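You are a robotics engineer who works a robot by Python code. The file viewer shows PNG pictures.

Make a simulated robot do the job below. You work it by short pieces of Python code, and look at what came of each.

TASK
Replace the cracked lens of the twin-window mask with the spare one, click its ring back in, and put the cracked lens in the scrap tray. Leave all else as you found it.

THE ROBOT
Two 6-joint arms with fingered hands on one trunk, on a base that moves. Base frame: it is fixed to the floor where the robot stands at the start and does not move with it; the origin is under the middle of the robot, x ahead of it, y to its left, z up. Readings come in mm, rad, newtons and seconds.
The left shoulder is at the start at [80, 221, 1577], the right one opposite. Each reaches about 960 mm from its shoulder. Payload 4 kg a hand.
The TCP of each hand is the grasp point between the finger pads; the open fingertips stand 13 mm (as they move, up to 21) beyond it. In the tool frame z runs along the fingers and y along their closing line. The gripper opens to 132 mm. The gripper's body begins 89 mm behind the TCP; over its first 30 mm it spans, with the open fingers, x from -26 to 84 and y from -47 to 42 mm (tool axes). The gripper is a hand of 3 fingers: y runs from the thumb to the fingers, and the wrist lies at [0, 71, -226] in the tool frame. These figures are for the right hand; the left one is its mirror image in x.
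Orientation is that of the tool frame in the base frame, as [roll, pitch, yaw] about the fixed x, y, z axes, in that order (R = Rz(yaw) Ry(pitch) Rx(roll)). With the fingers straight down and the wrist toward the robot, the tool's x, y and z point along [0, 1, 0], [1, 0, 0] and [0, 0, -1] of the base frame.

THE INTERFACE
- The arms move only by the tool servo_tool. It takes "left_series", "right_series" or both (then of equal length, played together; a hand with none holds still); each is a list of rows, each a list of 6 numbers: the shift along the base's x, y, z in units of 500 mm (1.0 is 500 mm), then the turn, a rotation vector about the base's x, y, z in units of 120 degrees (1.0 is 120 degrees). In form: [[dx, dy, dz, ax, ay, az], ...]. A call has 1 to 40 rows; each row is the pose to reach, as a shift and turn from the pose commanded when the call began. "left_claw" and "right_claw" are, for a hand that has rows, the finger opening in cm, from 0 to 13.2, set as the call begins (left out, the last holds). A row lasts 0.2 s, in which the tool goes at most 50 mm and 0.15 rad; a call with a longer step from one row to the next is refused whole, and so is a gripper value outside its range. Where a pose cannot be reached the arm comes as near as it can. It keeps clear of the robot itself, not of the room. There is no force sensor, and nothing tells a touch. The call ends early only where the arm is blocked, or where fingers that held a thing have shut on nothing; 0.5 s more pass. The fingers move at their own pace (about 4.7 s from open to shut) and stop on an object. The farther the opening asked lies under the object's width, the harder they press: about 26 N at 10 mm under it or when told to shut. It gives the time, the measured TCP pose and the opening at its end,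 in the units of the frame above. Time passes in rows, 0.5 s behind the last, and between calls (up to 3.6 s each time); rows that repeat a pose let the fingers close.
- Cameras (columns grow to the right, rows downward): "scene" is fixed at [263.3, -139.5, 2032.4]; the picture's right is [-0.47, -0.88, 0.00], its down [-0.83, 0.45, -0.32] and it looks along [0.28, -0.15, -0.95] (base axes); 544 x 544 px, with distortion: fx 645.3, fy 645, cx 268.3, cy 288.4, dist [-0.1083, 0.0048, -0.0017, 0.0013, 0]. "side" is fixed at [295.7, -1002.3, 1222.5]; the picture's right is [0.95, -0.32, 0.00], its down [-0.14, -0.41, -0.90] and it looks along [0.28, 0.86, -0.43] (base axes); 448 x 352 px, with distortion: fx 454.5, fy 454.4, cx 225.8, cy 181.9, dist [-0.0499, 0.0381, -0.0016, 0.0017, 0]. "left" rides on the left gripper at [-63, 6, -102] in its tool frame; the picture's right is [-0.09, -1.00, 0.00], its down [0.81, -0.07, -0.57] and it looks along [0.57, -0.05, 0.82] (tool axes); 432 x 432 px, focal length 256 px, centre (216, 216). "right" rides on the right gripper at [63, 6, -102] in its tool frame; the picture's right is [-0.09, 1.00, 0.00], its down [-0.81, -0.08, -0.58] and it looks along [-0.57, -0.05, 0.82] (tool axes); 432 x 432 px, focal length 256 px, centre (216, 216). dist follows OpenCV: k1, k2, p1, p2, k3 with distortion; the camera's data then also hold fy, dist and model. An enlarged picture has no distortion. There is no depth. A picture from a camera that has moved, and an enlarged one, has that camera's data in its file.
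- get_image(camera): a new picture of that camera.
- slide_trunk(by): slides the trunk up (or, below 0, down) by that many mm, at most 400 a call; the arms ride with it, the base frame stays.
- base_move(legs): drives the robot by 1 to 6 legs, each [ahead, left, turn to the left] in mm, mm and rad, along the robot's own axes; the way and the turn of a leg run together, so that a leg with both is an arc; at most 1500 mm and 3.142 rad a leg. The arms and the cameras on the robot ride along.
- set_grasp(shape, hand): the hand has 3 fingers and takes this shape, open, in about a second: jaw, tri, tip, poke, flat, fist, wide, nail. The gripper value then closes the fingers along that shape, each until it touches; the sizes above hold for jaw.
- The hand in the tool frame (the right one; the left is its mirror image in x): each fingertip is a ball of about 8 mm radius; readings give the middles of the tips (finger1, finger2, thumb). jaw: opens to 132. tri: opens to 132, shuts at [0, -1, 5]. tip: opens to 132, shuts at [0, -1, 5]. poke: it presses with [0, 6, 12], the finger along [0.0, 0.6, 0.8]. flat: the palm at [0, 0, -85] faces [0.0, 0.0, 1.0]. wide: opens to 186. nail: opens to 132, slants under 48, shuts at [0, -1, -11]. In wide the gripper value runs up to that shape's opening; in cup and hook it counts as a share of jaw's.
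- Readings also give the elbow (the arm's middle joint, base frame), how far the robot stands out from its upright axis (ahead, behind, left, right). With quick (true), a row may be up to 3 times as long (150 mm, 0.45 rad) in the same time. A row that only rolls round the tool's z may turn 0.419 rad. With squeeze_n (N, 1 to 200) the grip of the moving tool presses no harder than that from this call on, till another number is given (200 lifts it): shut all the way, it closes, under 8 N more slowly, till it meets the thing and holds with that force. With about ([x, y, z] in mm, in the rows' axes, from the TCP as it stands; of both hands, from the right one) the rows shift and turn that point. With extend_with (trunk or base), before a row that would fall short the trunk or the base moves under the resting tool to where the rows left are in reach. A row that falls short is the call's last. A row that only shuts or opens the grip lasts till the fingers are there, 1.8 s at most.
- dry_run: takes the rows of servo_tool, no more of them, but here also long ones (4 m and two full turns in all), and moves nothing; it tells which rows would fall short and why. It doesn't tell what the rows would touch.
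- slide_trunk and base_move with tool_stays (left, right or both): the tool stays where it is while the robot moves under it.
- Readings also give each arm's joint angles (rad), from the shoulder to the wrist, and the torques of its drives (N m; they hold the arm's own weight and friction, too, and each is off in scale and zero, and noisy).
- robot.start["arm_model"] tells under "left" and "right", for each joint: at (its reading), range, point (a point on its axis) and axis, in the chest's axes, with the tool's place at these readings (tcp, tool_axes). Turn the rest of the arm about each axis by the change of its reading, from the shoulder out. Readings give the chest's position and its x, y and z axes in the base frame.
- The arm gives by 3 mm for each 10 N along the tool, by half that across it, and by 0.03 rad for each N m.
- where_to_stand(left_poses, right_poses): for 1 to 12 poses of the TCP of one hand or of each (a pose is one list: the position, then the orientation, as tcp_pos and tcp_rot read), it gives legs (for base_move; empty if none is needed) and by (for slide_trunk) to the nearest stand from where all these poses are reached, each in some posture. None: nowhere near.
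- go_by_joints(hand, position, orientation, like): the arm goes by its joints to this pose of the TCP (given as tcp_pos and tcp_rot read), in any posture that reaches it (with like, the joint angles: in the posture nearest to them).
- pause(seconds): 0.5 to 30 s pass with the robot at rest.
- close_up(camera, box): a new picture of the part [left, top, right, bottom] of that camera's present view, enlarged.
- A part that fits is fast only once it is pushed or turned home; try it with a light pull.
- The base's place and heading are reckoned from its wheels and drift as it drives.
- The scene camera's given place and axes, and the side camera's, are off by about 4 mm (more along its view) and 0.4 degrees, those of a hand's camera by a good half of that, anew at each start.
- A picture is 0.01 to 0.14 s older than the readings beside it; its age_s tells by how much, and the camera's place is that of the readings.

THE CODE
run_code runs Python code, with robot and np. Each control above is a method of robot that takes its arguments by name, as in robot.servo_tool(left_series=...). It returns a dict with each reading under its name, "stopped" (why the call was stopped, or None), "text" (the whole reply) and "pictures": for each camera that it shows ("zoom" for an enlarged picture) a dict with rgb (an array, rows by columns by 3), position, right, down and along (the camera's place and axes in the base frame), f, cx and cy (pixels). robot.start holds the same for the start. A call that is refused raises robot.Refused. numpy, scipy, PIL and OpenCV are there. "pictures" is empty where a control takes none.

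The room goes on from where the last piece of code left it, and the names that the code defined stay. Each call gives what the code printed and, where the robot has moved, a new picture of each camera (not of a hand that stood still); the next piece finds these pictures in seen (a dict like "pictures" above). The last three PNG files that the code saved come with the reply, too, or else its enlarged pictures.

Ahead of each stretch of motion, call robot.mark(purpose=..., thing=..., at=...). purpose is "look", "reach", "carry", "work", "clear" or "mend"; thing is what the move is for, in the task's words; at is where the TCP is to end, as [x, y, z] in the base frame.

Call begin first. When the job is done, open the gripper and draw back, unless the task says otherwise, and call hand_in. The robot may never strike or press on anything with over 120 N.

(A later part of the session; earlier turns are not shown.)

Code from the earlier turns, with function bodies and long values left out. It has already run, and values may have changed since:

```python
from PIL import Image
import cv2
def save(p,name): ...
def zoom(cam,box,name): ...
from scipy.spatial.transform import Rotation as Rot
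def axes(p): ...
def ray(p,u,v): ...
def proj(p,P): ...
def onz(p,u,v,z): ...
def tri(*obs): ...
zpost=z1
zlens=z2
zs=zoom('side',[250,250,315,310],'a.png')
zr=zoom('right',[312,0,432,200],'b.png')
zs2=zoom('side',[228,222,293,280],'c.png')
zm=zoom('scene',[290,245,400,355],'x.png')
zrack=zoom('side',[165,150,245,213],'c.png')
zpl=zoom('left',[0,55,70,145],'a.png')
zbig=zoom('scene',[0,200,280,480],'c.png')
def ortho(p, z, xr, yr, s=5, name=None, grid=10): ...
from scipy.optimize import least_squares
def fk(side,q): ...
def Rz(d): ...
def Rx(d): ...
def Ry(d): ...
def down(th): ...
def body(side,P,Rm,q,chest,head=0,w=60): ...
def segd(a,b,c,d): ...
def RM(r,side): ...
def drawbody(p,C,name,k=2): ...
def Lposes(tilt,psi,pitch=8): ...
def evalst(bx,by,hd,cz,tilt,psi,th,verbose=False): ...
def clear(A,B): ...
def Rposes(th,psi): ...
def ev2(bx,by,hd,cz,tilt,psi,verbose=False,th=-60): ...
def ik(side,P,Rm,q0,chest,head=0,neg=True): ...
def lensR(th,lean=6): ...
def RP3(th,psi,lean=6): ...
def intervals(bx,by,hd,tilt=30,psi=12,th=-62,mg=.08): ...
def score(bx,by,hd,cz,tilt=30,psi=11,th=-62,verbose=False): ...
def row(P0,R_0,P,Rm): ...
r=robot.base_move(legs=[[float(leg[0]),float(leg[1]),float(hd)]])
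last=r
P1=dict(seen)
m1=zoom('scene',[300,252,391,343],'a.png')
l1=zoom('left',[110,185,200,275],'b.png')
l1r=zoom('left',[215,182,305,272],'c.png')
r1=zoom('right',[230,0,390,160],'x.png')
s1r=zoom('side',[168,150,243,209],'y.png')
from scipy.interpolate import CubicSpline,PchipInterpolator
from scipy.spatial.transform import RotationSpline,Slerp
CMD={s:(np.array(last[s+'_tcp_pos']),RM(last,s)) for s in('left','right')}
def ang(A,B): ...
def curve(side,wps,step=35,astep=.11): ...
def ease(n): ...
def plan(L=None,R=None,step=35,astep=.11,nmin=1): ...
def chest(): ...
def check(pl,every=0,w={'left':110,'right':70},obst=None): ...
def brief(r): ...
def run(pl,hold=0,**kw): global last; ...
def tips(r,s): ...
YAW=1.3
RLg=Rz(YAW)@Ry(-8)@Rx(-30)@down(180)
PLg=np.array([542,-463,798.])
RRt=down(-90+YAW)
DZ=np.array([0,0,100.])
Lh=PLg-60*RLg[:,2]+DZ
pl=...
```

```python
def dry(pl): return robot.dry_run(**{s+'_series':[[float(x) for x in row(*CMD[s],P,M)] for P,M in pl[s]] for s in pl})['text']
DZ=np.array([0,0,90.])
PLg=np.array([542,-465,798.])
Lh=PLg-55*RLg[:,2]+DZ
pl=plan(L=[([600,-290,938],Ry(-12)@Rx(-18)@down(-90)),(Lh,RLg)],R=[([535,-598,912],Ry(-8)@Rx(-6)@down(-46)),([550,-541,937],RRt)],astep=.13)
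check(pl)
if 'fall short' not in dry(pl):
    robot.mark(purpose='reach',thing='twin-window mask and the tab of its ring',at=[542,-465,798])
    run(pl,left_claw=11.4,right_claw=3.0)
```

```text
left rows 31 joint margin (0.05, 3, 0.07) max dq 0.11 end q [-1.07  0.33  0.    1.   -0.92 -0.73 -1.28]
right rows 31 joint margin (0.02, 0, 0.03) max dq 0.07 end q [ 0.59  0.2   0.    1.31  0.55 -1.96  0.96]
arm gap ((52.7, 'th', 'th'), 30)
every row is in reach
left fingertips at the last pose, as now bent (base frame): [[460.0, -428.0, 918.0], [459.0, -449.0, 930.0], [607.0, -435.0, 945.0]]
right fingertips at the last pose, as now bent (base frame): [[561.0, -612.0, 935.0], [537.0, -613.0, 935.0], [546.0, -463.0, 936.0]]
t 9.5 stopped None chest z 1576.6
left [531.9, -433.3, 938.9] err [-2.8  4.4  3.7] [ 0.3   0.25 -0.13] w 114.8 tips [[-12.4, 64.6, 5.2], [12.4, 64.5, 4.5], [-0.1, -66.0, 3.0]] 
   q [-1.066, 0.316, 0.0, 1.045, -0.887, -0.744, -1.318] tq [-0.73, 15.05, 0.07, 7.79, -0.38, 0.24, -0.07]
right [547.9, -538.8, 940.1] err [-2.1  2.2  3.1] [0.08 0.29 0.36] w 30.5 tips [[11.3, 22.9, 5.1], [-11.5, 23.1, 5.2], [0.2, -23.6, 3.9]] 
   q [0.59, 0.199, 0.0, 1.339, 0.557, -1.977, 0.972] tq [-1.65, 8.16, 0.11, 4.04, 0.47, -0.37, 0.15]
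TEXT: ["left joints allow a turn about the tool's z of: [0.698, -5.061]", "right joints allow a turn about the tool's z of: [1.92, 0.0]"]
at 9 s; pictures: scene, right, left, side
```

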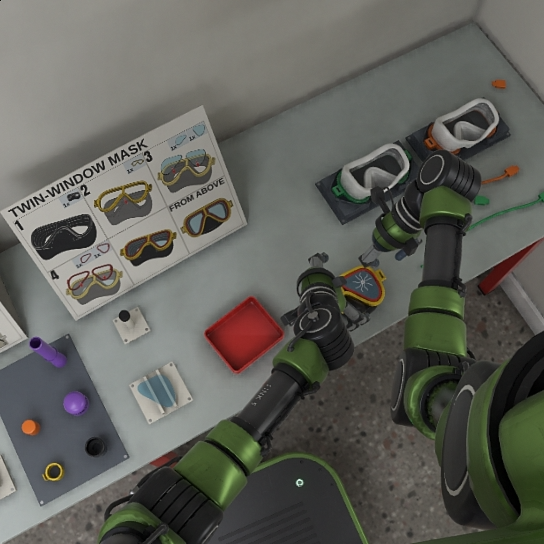

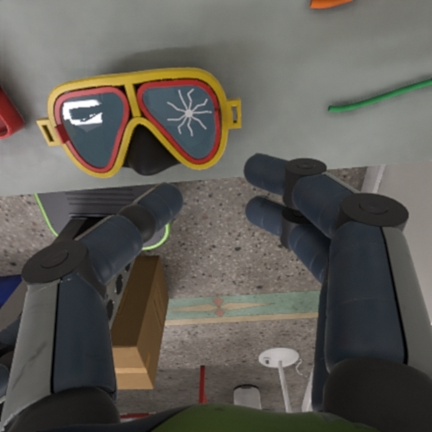

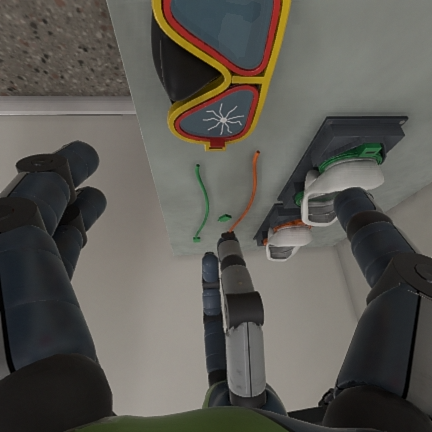

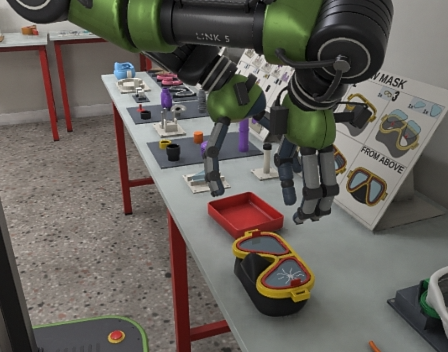

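```python
CMD={s:(np.array(last[s+'_tcp_pos']),RM(last,s)) for s in('left','right')}
P2=dict(seen);st2=last;print(last['chest position'],last['chest axes'],last['robot x, y, heading'])
sc_post=zoom('scene',[88,280,178,370],'x.png');sc_rack=zoom('scene',[116,347,206,437],'y.png')
s2=zoom('side',[265,160,350,235],'z.png')
r2=zoom('right',[120,50,250,180],'a.png');l2=zoom('left',[160,40,290,170],'b.png')
Image.fromarray(np.hstack([sc_post['rgb'],sc_rack['rgb']]).astype(np.uint8)).save('c.png')
```

```text
[140.8, -99.0, 1576.6] [[0.9958, -0.0911, -0.0018], [0.0911, 0.9958, 0.0016], [0.0017, -0.0017, 1.0]] [139.0, -94.5, -0.093]
at 9 s; pictures: a.png, b.png, c.png
```

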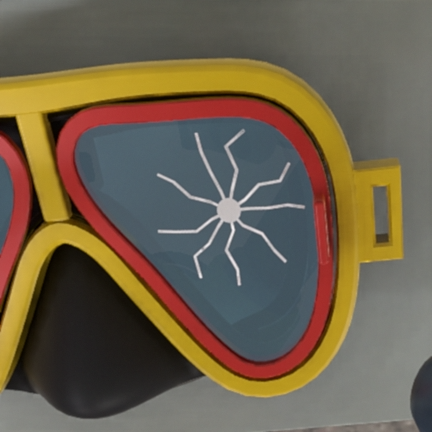

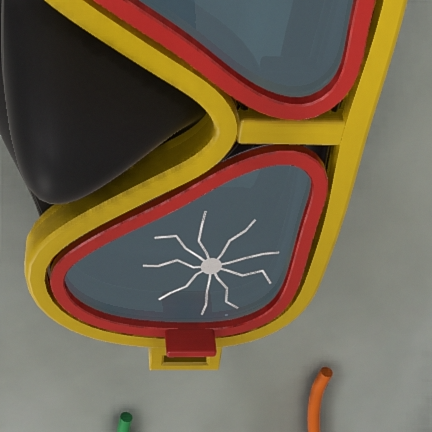

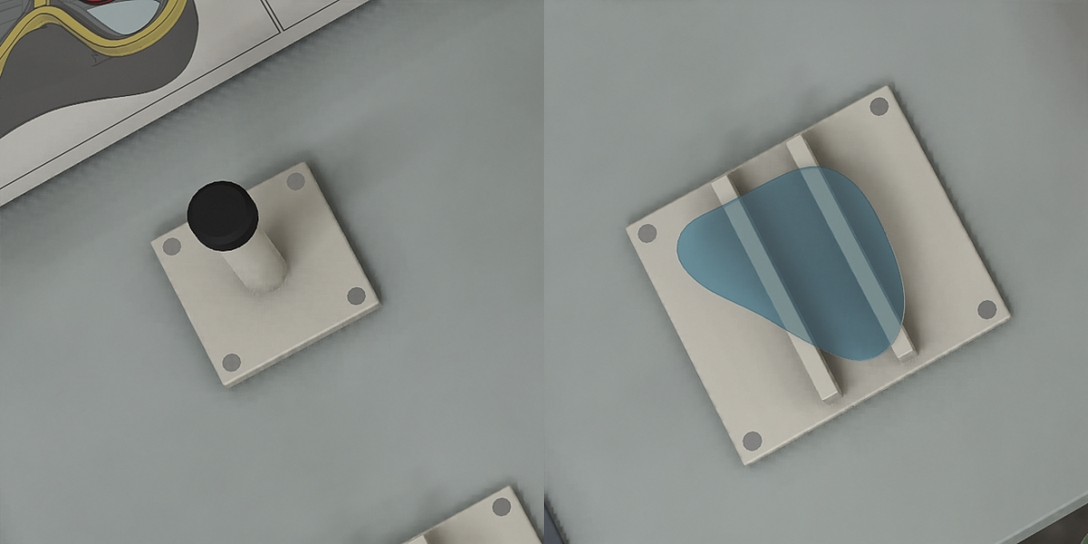

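```python
print('crack',tri((r2,229,210),(l2,211,266)),onz(m1,374,180,806),onz(zs,270,151,806))
print('lug near',tri((r2,403,258),(l2,151,370)),'far',tri((r2,400,159),(l2,218,369)))
print('tab top near',tri((r2,323,228),(l2,167,355)),'far',tri((r2,318,158),(l2,215,354)))
def drawtips(p,T,rad=8,k=1):
    im=cv2.resize(np.asarray(p['rgb']).astype(np.uint8),None,fx=k,fy=k,interpolation=cv2.INTER_CUBIC)
    for X in T:
        d=X-p['position'];D=np.linalg.norm(d);d/=D;a=np.cross(d,[.3,.2,1]);a/=np.linalg.norm(a);b=np.cross(d,a)
        t=np.linspace(0,2*np.pi,48)[:,None];uv=(proj(p,X+rad*(a*np.cos(t)+b*np.sin(t)))+.5)*k-.5
        for u,v in uv: cv2.circle(im,(int(round(u)),int(round(v))),1,(255,0,255),-1)
    return im
def side_by(ims,name):
    H=max(i.shape[0] for i in ims)
    Image.fromarray(np.hstack([np.pad(np.asarray(i).astype(np.uint8),((0,H-i.shape[0]),(0,0),(0,0))) for i in ims])).save(name)
r2f=zoom('right',[135,110,305,280],'x.png');l2f=zoom('left',[180,210,270,300],'x.png')
l2a=zoom('left',[30,130,130,230],'x.png');l2b=zoom('left',[315,165,415,265],'x.png');sc2f=zoom('scene',[345,210,436,301],'x.png')
side_by([drawtips(r2f,tips(last,'right'),k=2)],'a.png')
side_by([drawtips(l2f,tips(last,'right')),drawtips(l2a,tips(last,'left')),drawtips(l2b,tips(last,'left'))],'b.png')
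side_by([drawtips(s2,np.r_[tips(last,'right'),tips(last,'left')],k=1.5),drawtips(sc2f,tips(last,'right'))],'c.png')
```

```text
crack (array([ 558.4, -514.3,  805.8]), [0.4, 0.4]) [ 553.127 -512.385  806.   ] [ 559.854 -512.45   806.   ]
lug near (array([ 543.4, -560.1,  806.8]), [0.6, 0.6]) far (array([ 567.4, -559.9,  806.2]), [0.3, 0.3])
tab top near (array([ 550.6, -540.4,  814.7]), [3.7, 3.7]) far (array([ 566.7, -540.4,  814.2]), [4.3, 4.3])
at 9 s; pictures: a.png, b.png, c.png
```

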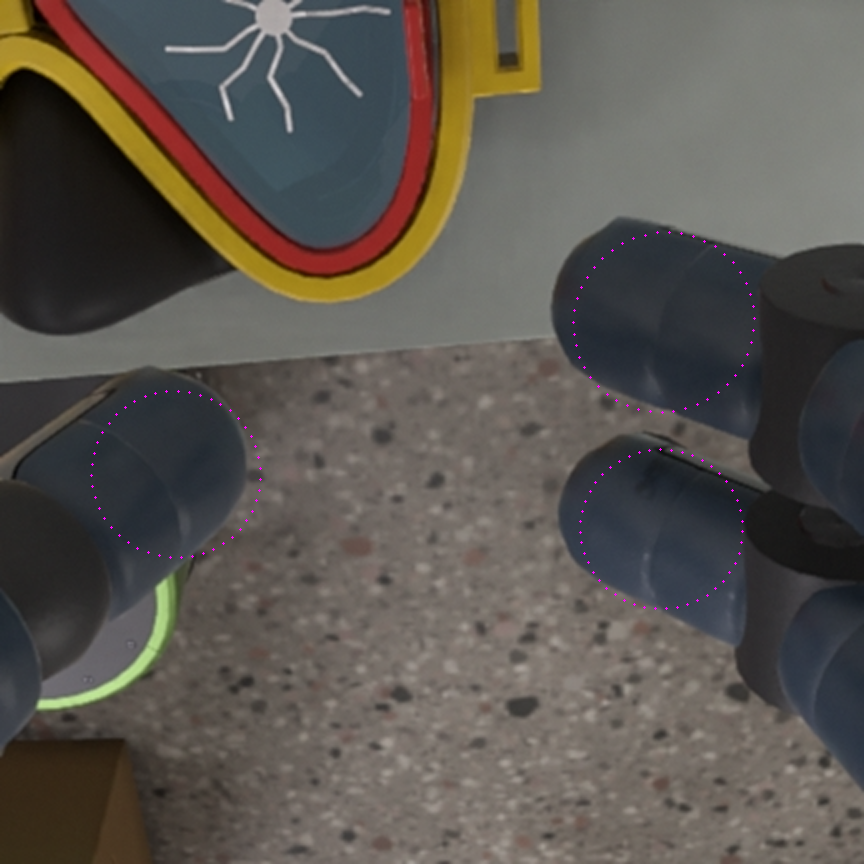

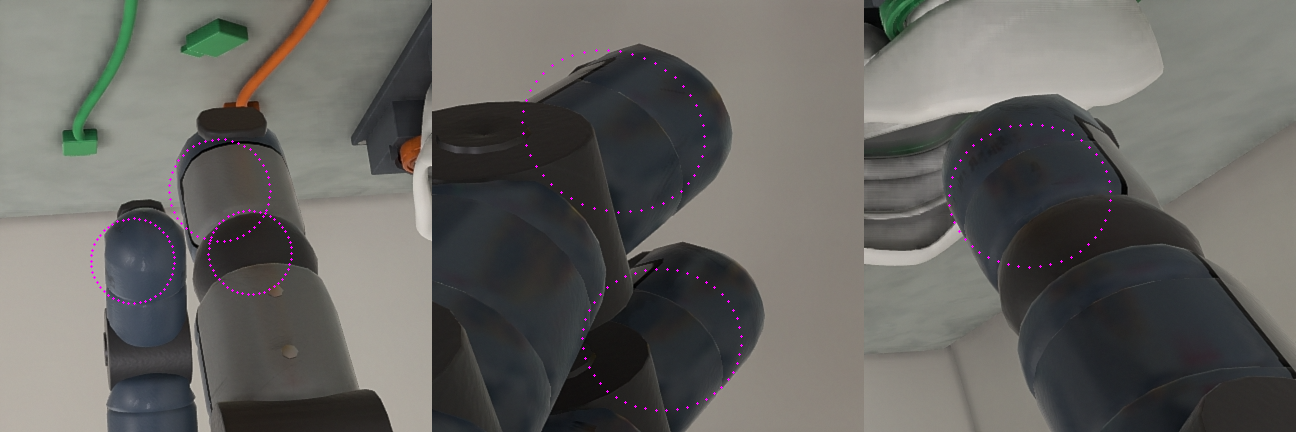

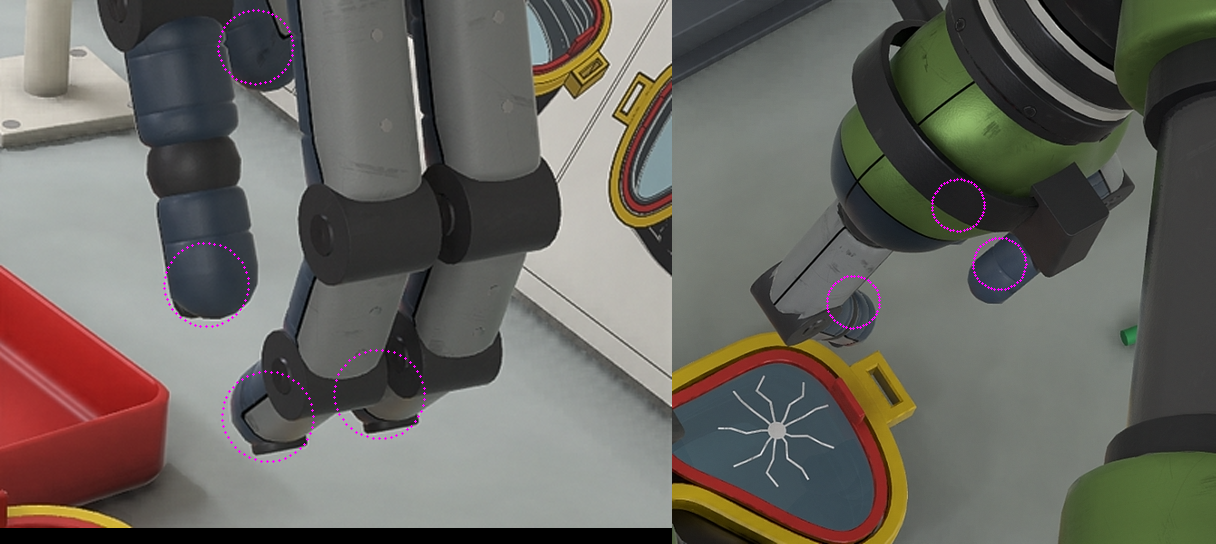

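```python
# observations: (camera, picture, epoch, point name or fixed 3D point, u, v, sigma mm)
OB=[]
def ob(cam,p,ep,pt,u,v,s=.3): OB.append((cam,p,ep,pt,u,v,s))
for n,o in {
 'crack':[('scene',m1,0,374,180),('side',zs,0,270,151),('right',zr,0,417,383),('right',r2,2,229,210),('left',l2,2,211,266)],
 'lugRn':[('scene',m1,0,514,157),('side',zs,0,295,276),('right',r1,1,190,205),('right',r2,2,403,258),('left',l2,2,151,370)],
 'lugRf':[('scene',m1,0,477,100),('side',zs,0,384,252),('right',r1,1,291,181),('left',l2,2,218,369)],
 'lugLf':[('scene',zm,0,64,330),('side',zs2,0,207,43)],
 'lugLn':[('scene',zm,0,92,380),('side',zs2,0,130,57)],
 'rFR':[('scene',sc_rack,0,335,106),('side',zrack,0,350.5,199.5),('left',zlens,0,66.5,70),('left',l1r,1,74,92)],
 'rNR':[('scene',sc_rack,0,443,309.5),('side',s1r,0,163,244),('left',zlens,0,352,91),('left',l1r,1,360,86)],
 'rNL':[('scene',sc_rack,0,208,440.5),('side',s1r,0,102,153.5),('left',zlens,0,351,382),('left',l1r,1,321,319)],
 'rFL':[('scene',sc_rack,0,103,233),('side',s1r,0,284,127),('left',zlens,0,112.5,367),('left',l1r,1,71.5,324)],
 'pFR':[('scene',sc_post,0,295.5,181),('side',zpost,0,279,235),('left',l1,1,90.5,121)],
 'pNR':[('scene',sc_post,0,356,296),('side',zpost,0,195,247),('left',l1,1,258,117.5),('left',zpl,0,89,117)],
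 'pNL':[('scene',sc_post,0,231.5,362),('side',zpost,0,158,212),('left',l1,1,280.5,247),('left',zpl,0,167,347)],
 'pFL':[('scene',sc_post,0,172,246),('side',zpost,0,240,199),('left',l1,1,125,250)],
 'ptop':[('scene',sc_post,0,222,213),('side',zpost,0,223,95),('left',l1,1,127,366)]}.items():
    for c,p,e,u,v in o: ob(c,p,e,n,u,v)
TR=tips(st2,'right');TL=tips(st2,'left')
def obshift(cam,p,ep,X,du,dv,s=.6):
    u,v=proj(p,X)[0];ob(cam,p,ep,X,u+du,v+dv,s)
for X,d in zip(TR,[(-10.5,-4.5),(-10.5,-5.5),(-9,-7)]): obshift('right',r2f,-1,X,*d,.5)
obshift('left',l2a,-1,TL[0],26,-12);obshift('left',l2a,-1,TL[1],22,-20);obshift('left',l2b,-1,TL[2],4,-20)
obshift('left',l2f,2,TR[1],12,-9,.7);obshift('left',l2f,2,TR[2],15,-16,.7)
obshift('side',s2,2,TR[2],2,-7,.8);obshift('side',s2,2,TR[1],5,-8,.8);obshift('scene',sc2f,2,TR[1],-6,13,.8);obshift('scene',sc2f,2,TR[2],-7,15,1)
CAMS=['scene','side','left','right'];CAL={c:np.zeros(6) for c in CAMS}
def cal(cam,p,c=None,ep=None):
    c=CAL[cam] if c is None else c
    A=axes(p);q=dict(p);q['position']=np.array(p['position'])+A@c[:3];A=A@cv2.Rodrigues(c[3:]/1000)[0]
    if ep is not None:
        q['position']=q['position']+ep[:3];A=cv2.Rodrigues(ep[3:]/1000)[0]@A
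    q['right'],q['down'],q['along']=A.T;return q
def bundle(verbose=True):
    global PT
    names=sorted({o[3] for o in OB if isinstance(o[3],str)})
    eps=sorted({(o[0],o[2]) for o in OB if o[0] in('left','right') and o[2]>=0})
    X0=np.concatenate([tri(*[(o[1],o[4],o[5]) for o in OB if isinstance(o[3],str) and o[3]==n])[0] for n in names])
    ne=len(eps)
    def f(x):
        C=dict(zip(CAMS,x[:24].reshape(4,6)));E=dict(zip(eps,x[24:24+6*ne].reshape(-1,6)));G=x[24+6*ne:30+6*ne].reshape(2,3);X=dict(zip(names,x[30+6*ne:].reshape(-1,3)));res=[]
        for cam,p,ep,pt,u,v,s in OB:
            e=E.get((cam,ep))
            if e is not None and ep<2:e=e+np.r_[G[ep],0,0,0]
            q=cal(cam,p,C[cam],e);P=X[pt] if isinstance(pt,str) else pt
            k=(P-q['position'])@np.array([q['right'],q['down'],q['along']]).T
            res+=[(k[0]-(u-p['cx'])/p['f']*k[2])/s,(k[1]-(v-p['cy'])/p['f']*k[2])/s]
        for c in CAMS: res+=list(C[c]/([5,5,7,7,7,7] if c in('scene','side') else [2,2,3,4,4,4]))
        for k in eps: res+=list(E[k]/[.4,.4,.4,2,2,2])
        res+=list(G.ravel()/3)
        return np.array(res)
    s=least_squares(f,np.r_[np.zeros(30+6*ne),X0],loss='soft_l1')
    for c,v in zip(CAMS,s.x[:24].reshape(4,6)):CAL[c]=v
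    PT=dict(zip(names,s.x[30+6*ne:].reshape(-1,3)))
    if verbose:
        print(CAL,s.x[24+6*ne:30+6*ne]);print({k:v.round(1).tolist() for k,v in PT.items()})
        rr=s.fun[:2*len(OB)].reshape(-1,2);print('rms',rr.std(),[(o[0],o[2],o[3] if isinstance(o[3],str) else 'tip',a.round(1).tolist()) for o,a in zip(OB,rr) if abs(a).max()>1.8])
bundle()
side_by([ortho(cal('right',r2),809.5,(490,600),(-570,-460),5,'x.png') is None or np.array(Image.open('x.png')),ortho(cal('left',l2),809.5,(490,600),(-570,-460),5,'y.png') is None or np.array(Image.open('y.png'))],'a.png')
print('tab top',tri((cal('side',zs),272,176),(cal('left',l2),167,355)),tri((cal('side',zs),329,165),(cal('left',l2),215,354)))
```

```text
{'scene': array([ 0.66 , -3.119, -5.029,  0.896,  0.033, -2.148]), 'side': array([-4.343, -0.161, -5.616, -3.235,  3.438,  0.213]), 'left': array([-1.179,  1.884, -1.899, -0.725, -2.719, -0.615]), 'right': array([ 1.794,  1.042, -0.752, -0.706,  0.837,  0.559])} [ 1.714 -1.834 -3.065  0.207 -0.286 -2.389]
{'crack': [556.8, -516.4, 805.4], 'lugLf': [559.6, -378.8, 806.0], 'lugLn': [535.9, -378.5, 805.8], 'lugRf': [564.9, -562.1, 806.4], 'lugRn': [541.3, -562.7, 806.0], 'pFL': [737.6, -36.4, 755.4], 'pFR': [739.1, -84.1, 754.7], 'pNL': [689.6, -37.5, 755.1], 'pNR': [690.9, -85.4, 755.3], 'ptop': [713.7, -61.3, 828.2], 'rFL': [598.0, -9.9, 753.2], 'rFR': [600.2, -97.8, 753.4], 'rNL': [518.2, -12.1, 753.4], 'rNR': [520.5, -99.9, 753.4]}
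rms 0.5160749745304662 [('left', 1, 'ptop', [1.1, -2.1])]
tab top (array([ 544.8, -540.6,  818.4]), [0.1, 0.1]) (array([ 560.2, -540.7,  818. ]), [0.1, 0.1])
at 9 s; pictures: x.png, y.png, a.png
```

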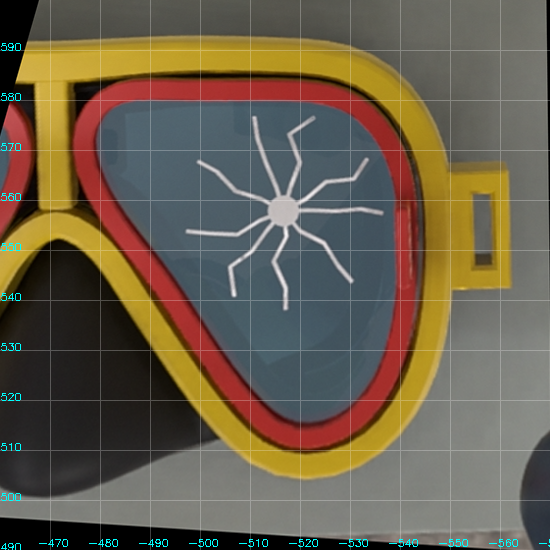

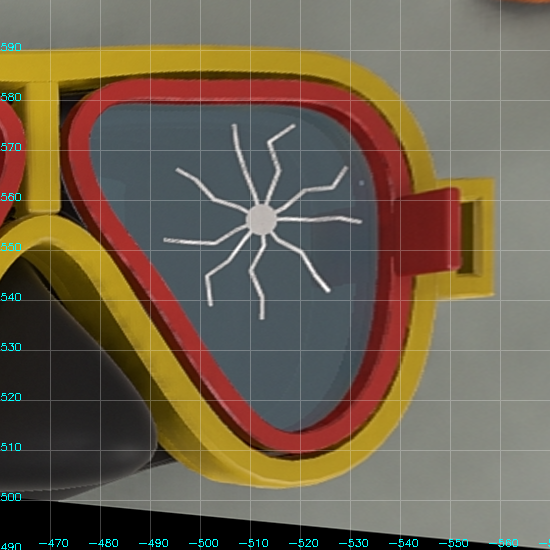

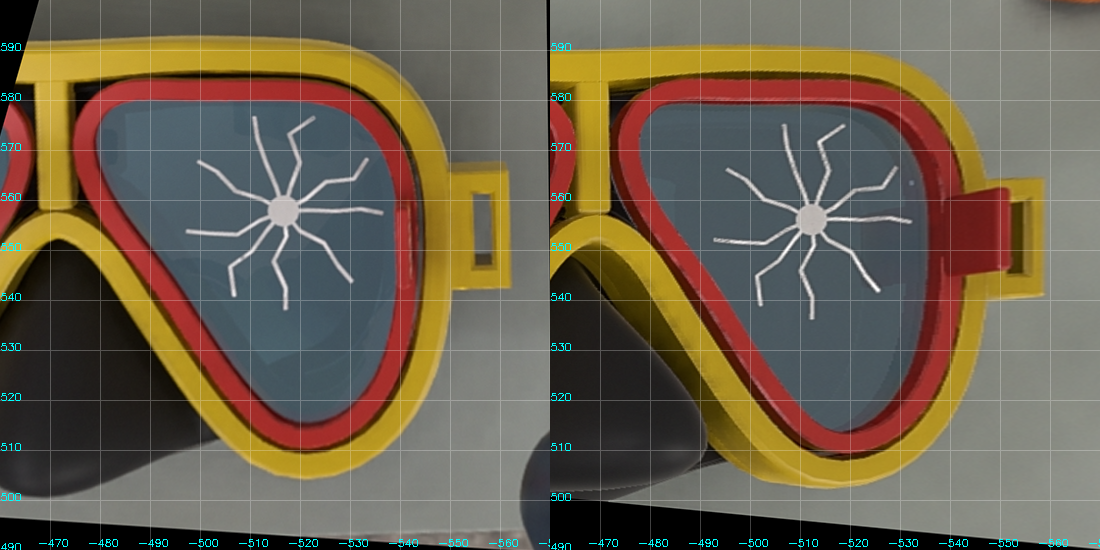

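```python
YAW=1.6
RLg=Rz(YAW)@Ry(-8)@Rx(-30)@down(180);PLg=np.array([545.4,-465.5,797.5]);RRt=down(-90+YAW)
robot.mark(purpose='reach',thing='twin-window mask',at=PLg.tolist())
last=robot.slide_trunk(by=-90)
for s in CMD: CMD[s]=(CMD[s][0]+[0,0,-90],CMD[s][1])
brief(last)
pl=plan(L=[(PLg,RLg)],R=[([552.5,-540.7,836],RRt)],step=14)
t=dry(pl);print(t)
if 'fall short' not in t: run(pl)
```

```text
t 11.2 stopped None chest z 1487.1
left [531.3, -433.4, 848.2] err [-0.6 -0.1 -0.7] [-0.06  0.   -0.  ] w 114.8 tips [[-12.4, 64.6, 5.2], [12.4, 64.5, 4.5], [-0.1, -66.0, 3.0]] 
   q [-1.065, 0.316, 0.0, 1.047, -0.885, -0.745, -1.321] tq [-0.82, 16.3, 0.57, 7.5, -0.52, 0.46, -0.12]
right [546.5, -538.7, 851.6] err [-1.4  0.1  1.5] [0. 0. 0.] w 30.5 tips [[11.3, 22.9, 5.1], [-11.5, 23.1, 5.2], [0.2, -23.6, 3.9]] 
   q [0.588, 0.197, 0.0, 1.342, 0.559, -1.977, 0.974] tq [-1.15, 8.84, -0.05, 3.81, 0.31, -0.19, 0.08]
every row is in reach
left fingertips at the last pose, as now bent (base frame): [[482.0, -461.0, 777.0], [481.0, -481.0, 789.0], [611.0, -467.0, 803.0]]
right fingertips at the last pose, as now bent (base frame): [[565.0, -563.0, 831.0], [541.0, -563.0, 831.0], [552.0, -516.0, 832.0]]
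t 13.2 stopped None chest z 1487.3
left [545.4, -466.9, 796.6] err [ 0.  -1.4 -0.9] [-0.   -0.09  0.17] w 114.8 tips [[-12.4, 64.6, 5.2], [12.4, 64.5, 4.5], [-0.1, -66.0, 3.0]] 
   q [-1.072, 0.679, 0.0, 0.241, -1.443, -0.571, -0.627] tq [-0.46, 20.1, 0.56, 5.36, -0.31, -0.21, -0.18]
right [551.7, -538.8, 836.0] err [-0.8  1.9  0. ] [-0.09  0.06 -0.57] w 30.5 tips [[11.3, 22.9, 5.1], [-11.5, 23.1, 5.2], [0.2, -23.6, 3.9]] 
   q [0.588, 0.211, 0.0, 1.283, 0.553, -1.929, 0.953] tq [-1.31, 8.76, -0.11, 3.74, 0.41, -0.23, 0.05]
TEXT: ["left joints allow a turn about the tool's z of: [0.524, 0.0]", "right joints allow a turn about the tool's z of: [1.92, -0.175]"]
at 13 s; pictures: scene, right, left, side
```

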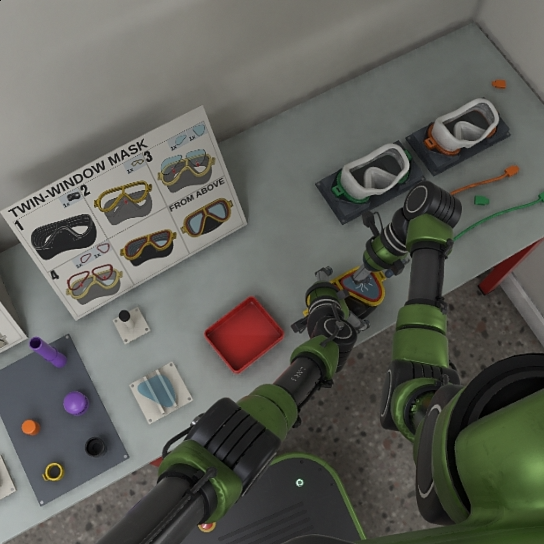

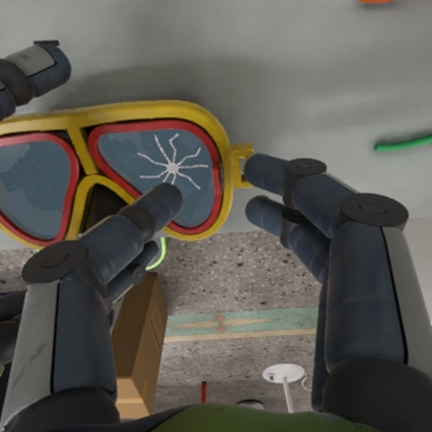

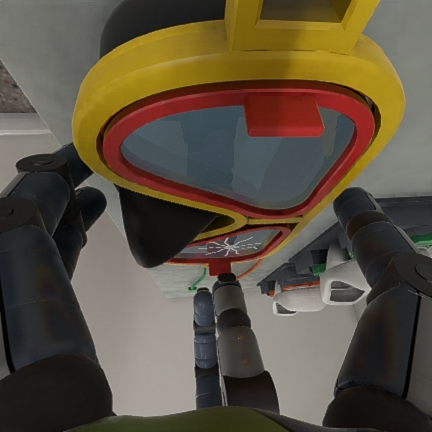

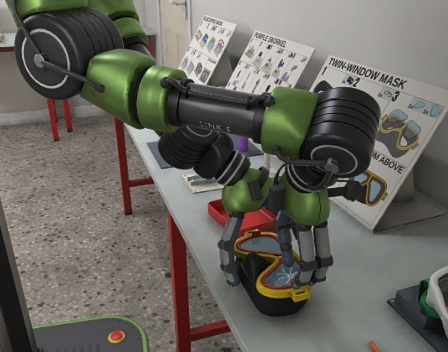

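```python
s3a=zoom('side',[220,220,335,320],'x.png');r3a=zoom('right',[0,20,260,280],'x.png');st3a=last
robot.mark(purpose='reach',thing='twin-window mask',at=PLg.tolist())
run({'left':[CMD['left']]},hold=1,left_claw=0)
s3=zoom('side',[220,220,335,320],'x.png');r3=zoom('right',[0,20,260,280],'x.png');l3=zoom('left',[150,195,300,345],'x.png');st3=last
import os
for f in('x.png',):os.remove(f)
side_by([s3a['rgb'],s3['rgb']],'a.png');side_by([r3a['rgb'],r3['rgb']],'b.png');side_by([drawtips(cal('left',l3),tips(last,'right'),k=2)],'c.png')
```

```text
t 18.5 stopped None chest z 1486.5
left [545.6, -467.1, 796.4] err [ 0.2 -1.6 -1.1] [0.   0.01 0.17] w 88.6 tips [[-12.1, 59.1, 6.3], [11.8, 52.0, 4.7], [-0.2, -50.0, 3.8]] 
   q [-1.07, 0.679, 0.0, 0.241, -1.442, -0.571, -0.627] tq [-0.69, 20.53, 0.73, 5.92, -0.42, -0.22, -0.03]
right [551.9, -539.2, 835.7] err [-0.6  1.5 -0.3] [-0.04  0.06 -0.57] w 30.5 tips [[11.3, 22.9, 5.1], [-11.5, 23.1, 5.2], [0.2, -23.6, 3.9]] 
   q [0.588, 0.211, 0.0, 1.283, 0.553, -1.929, 0.953] tq [-1.66, 8.05, -0.01, 3.8, 0.41, -0.31, 0.1]
TEXT: ["left joints allow a turn about the tool's z of: [0.524, 0.0]"]
at 19 s; pictures: scene, left, side, a.png, b.png, c.png
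```

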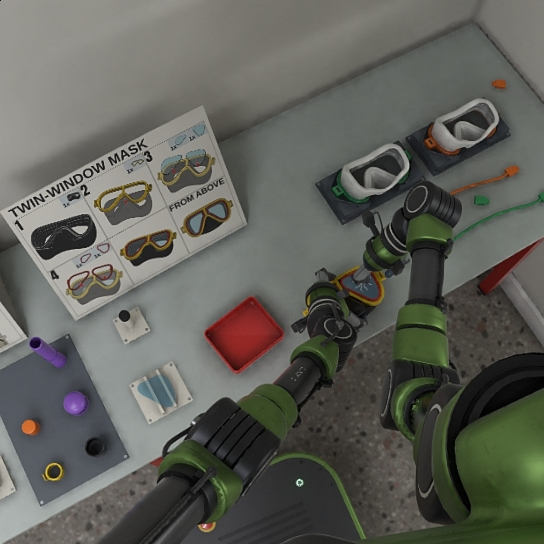

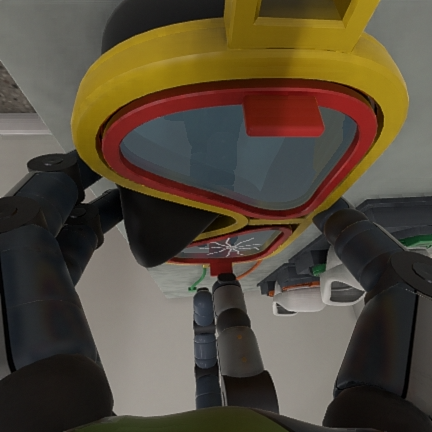

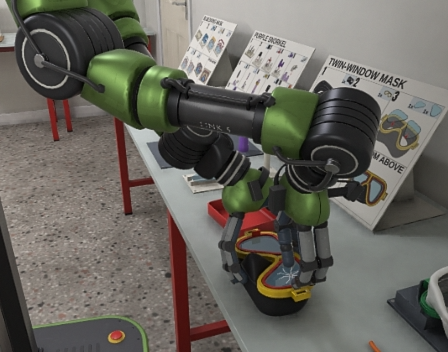

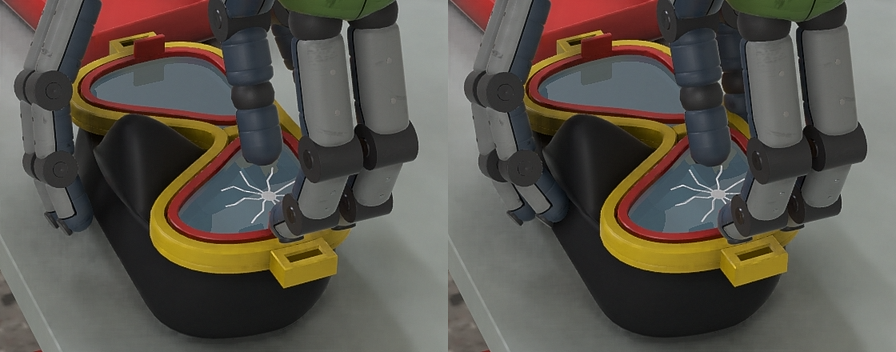

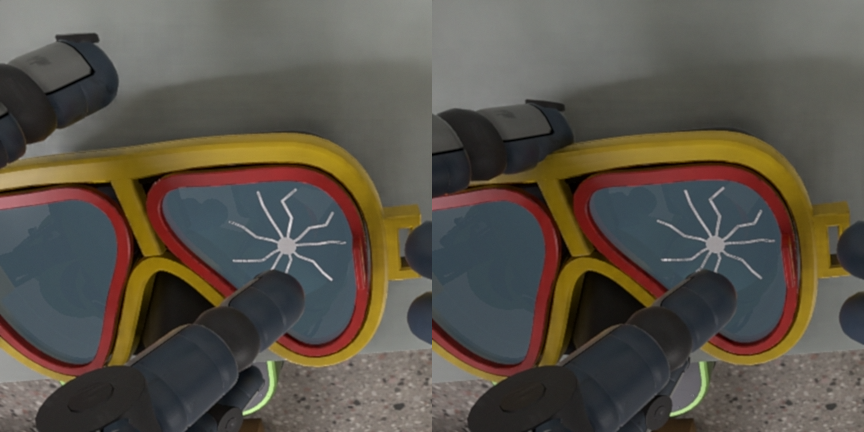

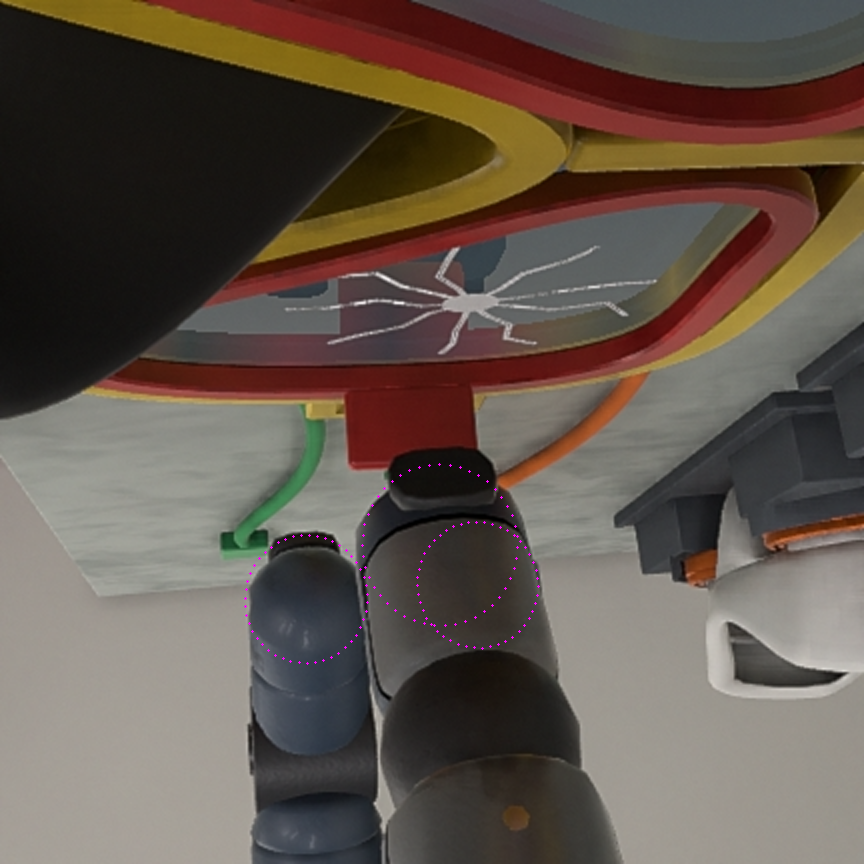

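```python
def Z(cam,box): return cal(cam,robot.close_up(camera=cam,box=[int(b) for b in box])['pictures']['zoom'])
def ony(p,u,v,y):
    o,d=ray(p,u,v); return o+d*(y-o[1])/d[1]
L3=cal('left',l3);R3=cal('right',r3);S3=cal('side',s3)
print('crack',tri((L3,470/2,302/2),(R3,715-432,244),(S3,718-448,194)))
for uv in [(349,468),(346,393),(472,385),(477,450)]:print(ony(L3,uv[0]/2,uv[1]/2,-539.2).round(1))
print(tips(last,'right'),tips(last,'left'))
a=Z('right',[175,120,275,220]);b=Z('side',[262,255,337,314])
side_by([drawtips(a,tips(last,'right'),k=2)],'a.png');side_by([drawtips(b,tips(last,'right'),k=2)],'b.png')
ortho(a,818.2,(530,575),(-565,-520),14,'c.png',5);
```

```text
crack (array([ 557.5, -515.5,  806. ]), [0.5, 0.6, 0.6])
[ 545.5 -539.2  818.7]
[ 545.9 -539.2  809.6]
[ 561.7 -539.2  809.6]
[ 561.4 -539.2  817.7]
[[ 563.605 -561.896  830.602]
 [ 540.813 -562.506  830.525]
 [ 551.671 -515.603  831.786]] [[ 488.473 -461.529  776.795]
 [ 494.262 -481.258  790.988]
 [ 595.616 -467.285  799.988]]
at 21 s; pictures: a.png, b.png, c.png
```

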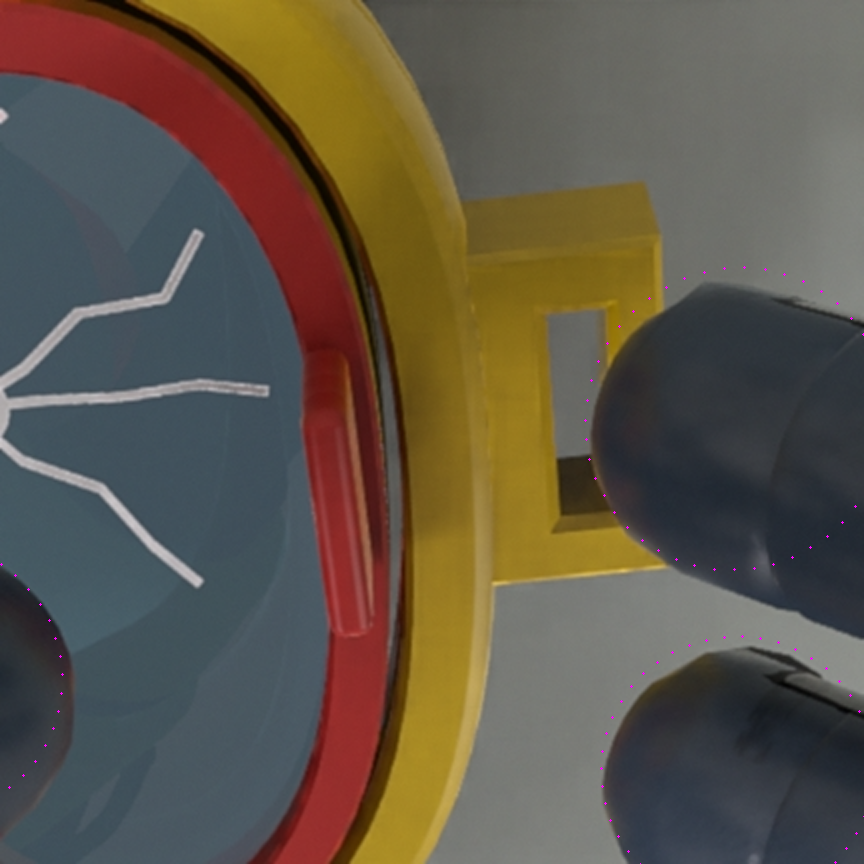

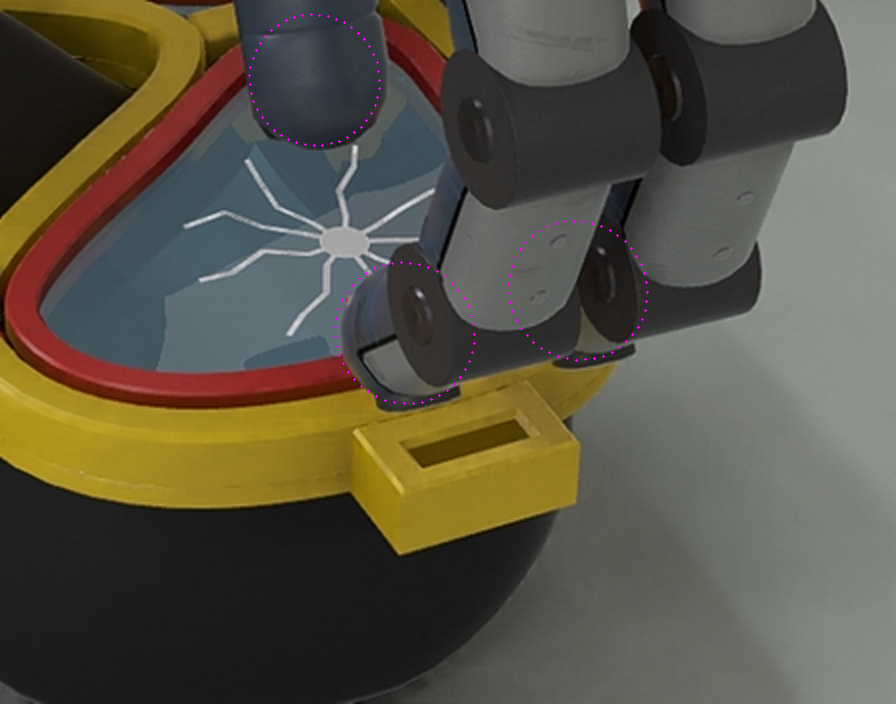

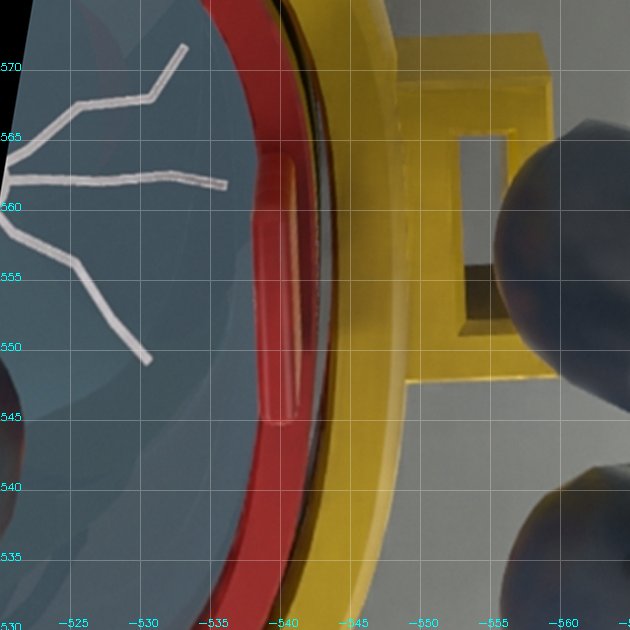

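```python
RRt=Rx(-3.5)@down(-90+YAW+.4)
Ptab=np.array([553.1,-539.6,817.5])-RRt@np.array([0,.6,4.5])
robot.mark(purpose='reach',thing="tab of the cracked lens's ring",at=Ptab.round(1).tolist())
print(Ptab)
run(plan(R=[(Ptab+[.4,-1.0,.2],RRt)],step=5),right_claw=1.6)
print(tips(last,'right'))
a=Z('left',[180,220,270,310]);b=Z('side',[262,255,337,314]);c=Z('right',[165,145,275,255])
side_by([drawtips(a,tips(last,'right'),k=2)],'a.png');side_by([drawtips(b,tips(last,'right'),k=2)],'b.png');side_by([drawtips(c,tips(last,'right'),k=2)],'c.png')
```

```text
[ 553.079 -538.727  821.955]
t 22.7 stopped None chest z 1486.5
left [545.6, -467.0, 796.4] err [ 0.2 -1.5 -1.1] [0.   0.01 0.17] w 88.0 tips [[-12.1, 59.1, 6.3], [11.8, 52.0, 4.7], [-0.2, -50.0, 3.8]] 
   q [-1.07, 0.679, 0.0, 0.241, -1.442, -0.571, -0.628] tq [-0.72, 20.47, -0.03, 6.23, -0.43, -0.13, -0.05]
right [553.4, -538.4, 821.5] err [-0.1  1.3 -0.7] [ 0.19  0.11 -0.39] w 14.9 tips [[12.3, 11.4, 3.0], [-11.7, 10.1, 3.3], [-0.8, -12.0, 1.5]] 
   q [0.56, 0.197, 0.0, 1.271, 0.503, -1.864, 0.941] tq [-1.39, 8.32, -0.03, 4.23, 0.49, -0.29, 0.15]
TEXT: ["right joints allow a turn about the tool's z of: [1.92, -0.349]"]
[[ 566.009 -549.605  819.112]
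 [ 541.981 -548.997  818.834]
 [ 552.259 -526.534  819.315]]
at 23 s; pictures: scene, right, side, a.png, b.png, c.png
```

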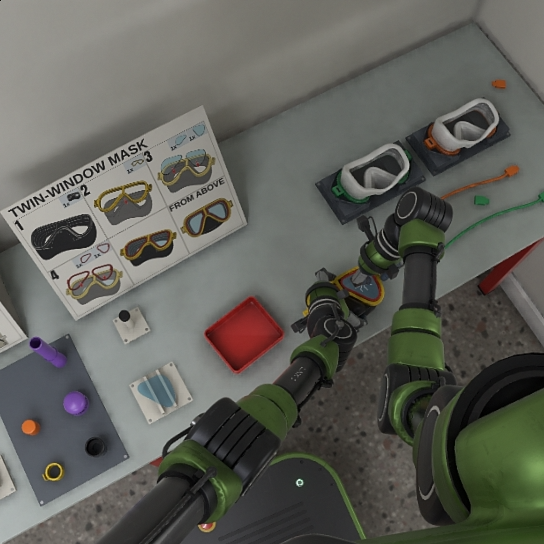

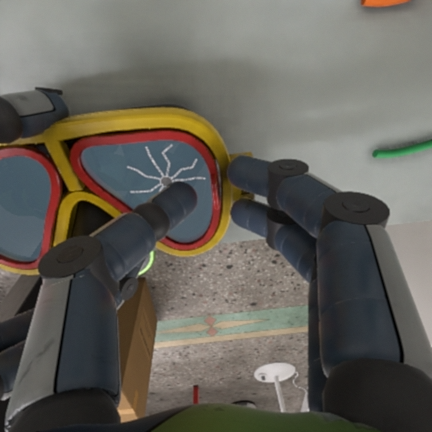

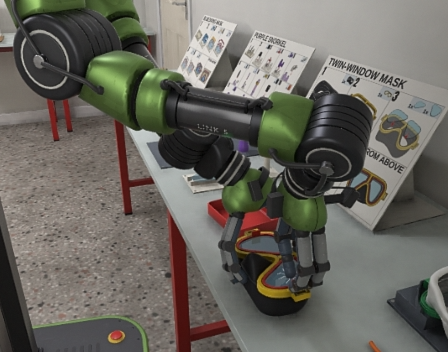

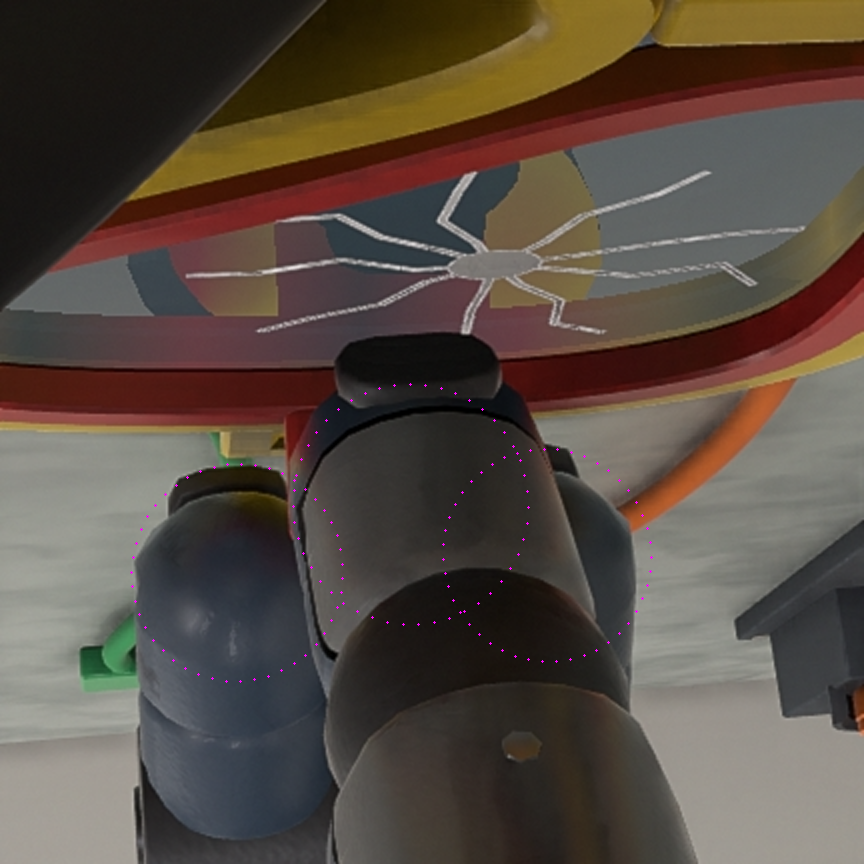

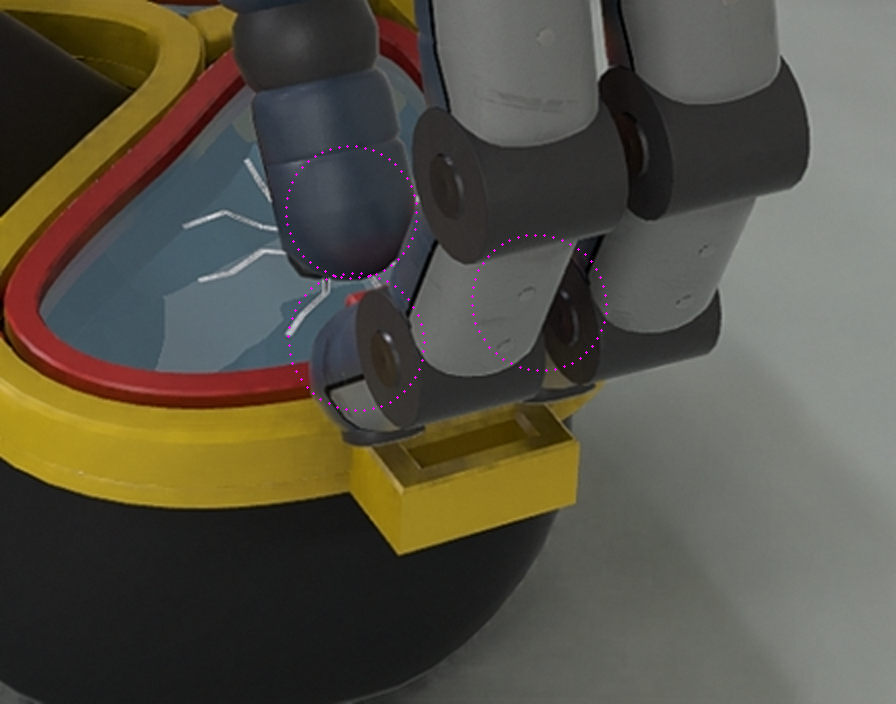

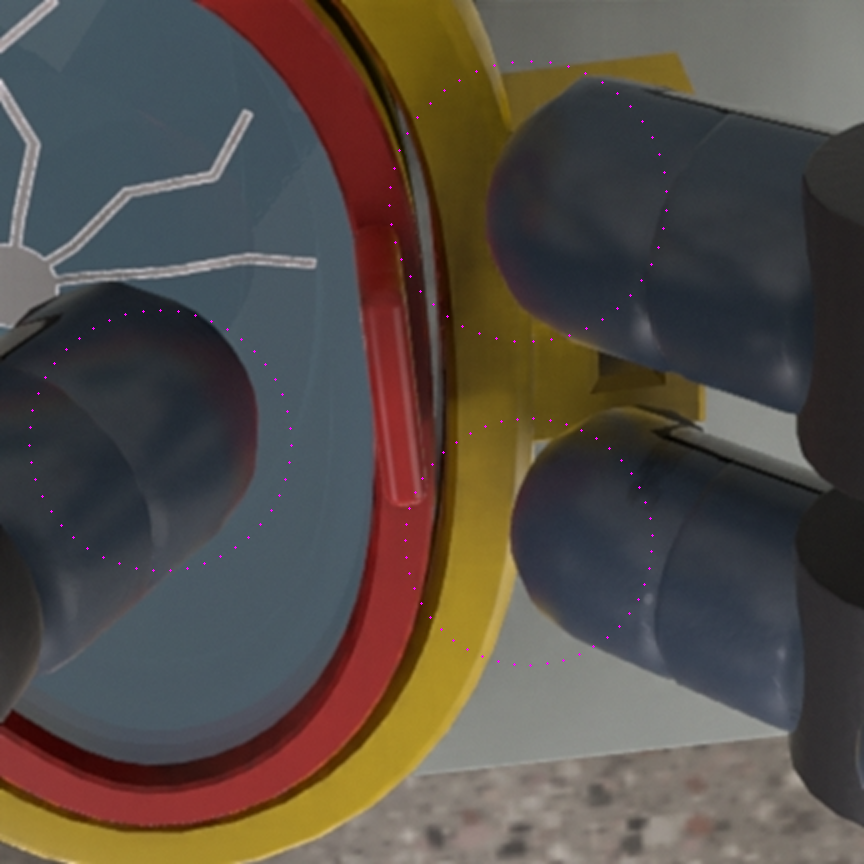

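```python
print('nail',tri((a,228/2,467/2),(b,383/2,440/2)))
print('frame edge',ony(a,130/2,429/2,-547),ony(a,200/2,431/2,-547.5),'ring top inner',ony(a,200/2,399/2,-538),'ring top outer',ony(a,200/2,424/2,-542),'lens',ony(a,200/2,369/2,-538))
print('tab top corner',tri((a,293/2,540/2),(c,392/2,503/2),(b,348/2,297/2)))
g=robot.get_image(camera='right');print(g['text'])
```

```text
nail (array([ 542.6, -556.3,  809.3]), [0.2, 0.2])
frame edge [ 534.449 -547.     807.932] [ 539.817 -547.5    808.312] ring top inner [ 539.31 -538.    808.28] ring top outer [ 539.466 -542.     809.139] lens [ 539.461 -538.     806.031]
tab top corner (array([ 545.4, -540.5,  818.3]), [0.2, 0.1, 0.2])
taken
at 25 s; pictures: none, as the robot has not moved
```

```python
def mv(side,d=(0,0,0),Rm=None): return (CMD[side][0]+np.array(d,float),CMD[side][1] if Rm is None else Rm)
run({'right':[mv('right',[0,-.6,-.3])]},hold=1,right_claw=0)
print(tips(last,'right'))
def look3(k=1.3):
    global a,b,c
    a=Z('left',[150,195,300,345]);b=Z('side',[245,240,335,315]);c=Z('right',[60,90,290,320])
    side_by([cv2.resize(np.asarray(p['rgb']).astype(np.uint8),None,fx=k,fy=k,interpolation=cv2.INTER_CUBIC) for p in(a,b,c)],'a.png')
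look3();ref_pinch=(a,b,c);st_pinch=last
d=Z('right',[165,145,275,255]);side_by([drawtips(d,tips(last,'right'),k=2)],'b.png')
```

```text
t 28.6 stopped None chest z 1486.5
left [546.3, -467.3, 795.4] err [ 0.9 -1.8 -2.1] [-0.17  0.02  0.17] w 87.9 tips [[-11.7, 59.5, 4.9], [11.8, 52.0, 4.7], [-0.2, -50.0, 3.8]] 
   q [-1.07, 0.679, 0.0, 0.241, -1.44, -0.571, -0.628] tq [-0.44, 19.16, 0.13, 5.31, -0.36, -0.37, -0.24]
right [553.1, -539.6, 822.1] err [-0.4  0.7  0.2] [ 0.2  -0.   -0.34] w 0.5 tips [[11.9, 5.9, 4.0], [-12.3, 6.0, 3.7], [0.1, -5.6, 2.8]] 
   q [0.562, 0.195, 0.0, 1.271, 0.504, -1.862, 0.939] tq [-0.92, 8.75, 0.08, 4.59, 0.34, -0.09, 0.12]
TEXT: ["right joints allow a turn about the tool's z of: [1.92, -0.349]"]
[[ 565.165 -545.373  818.422]
 [ 540.978 -546.157  818.776]
 [ 553.036 -534.17   818.982]]
at 30 s; pictures: scene, right, side, a.png, b.png
```

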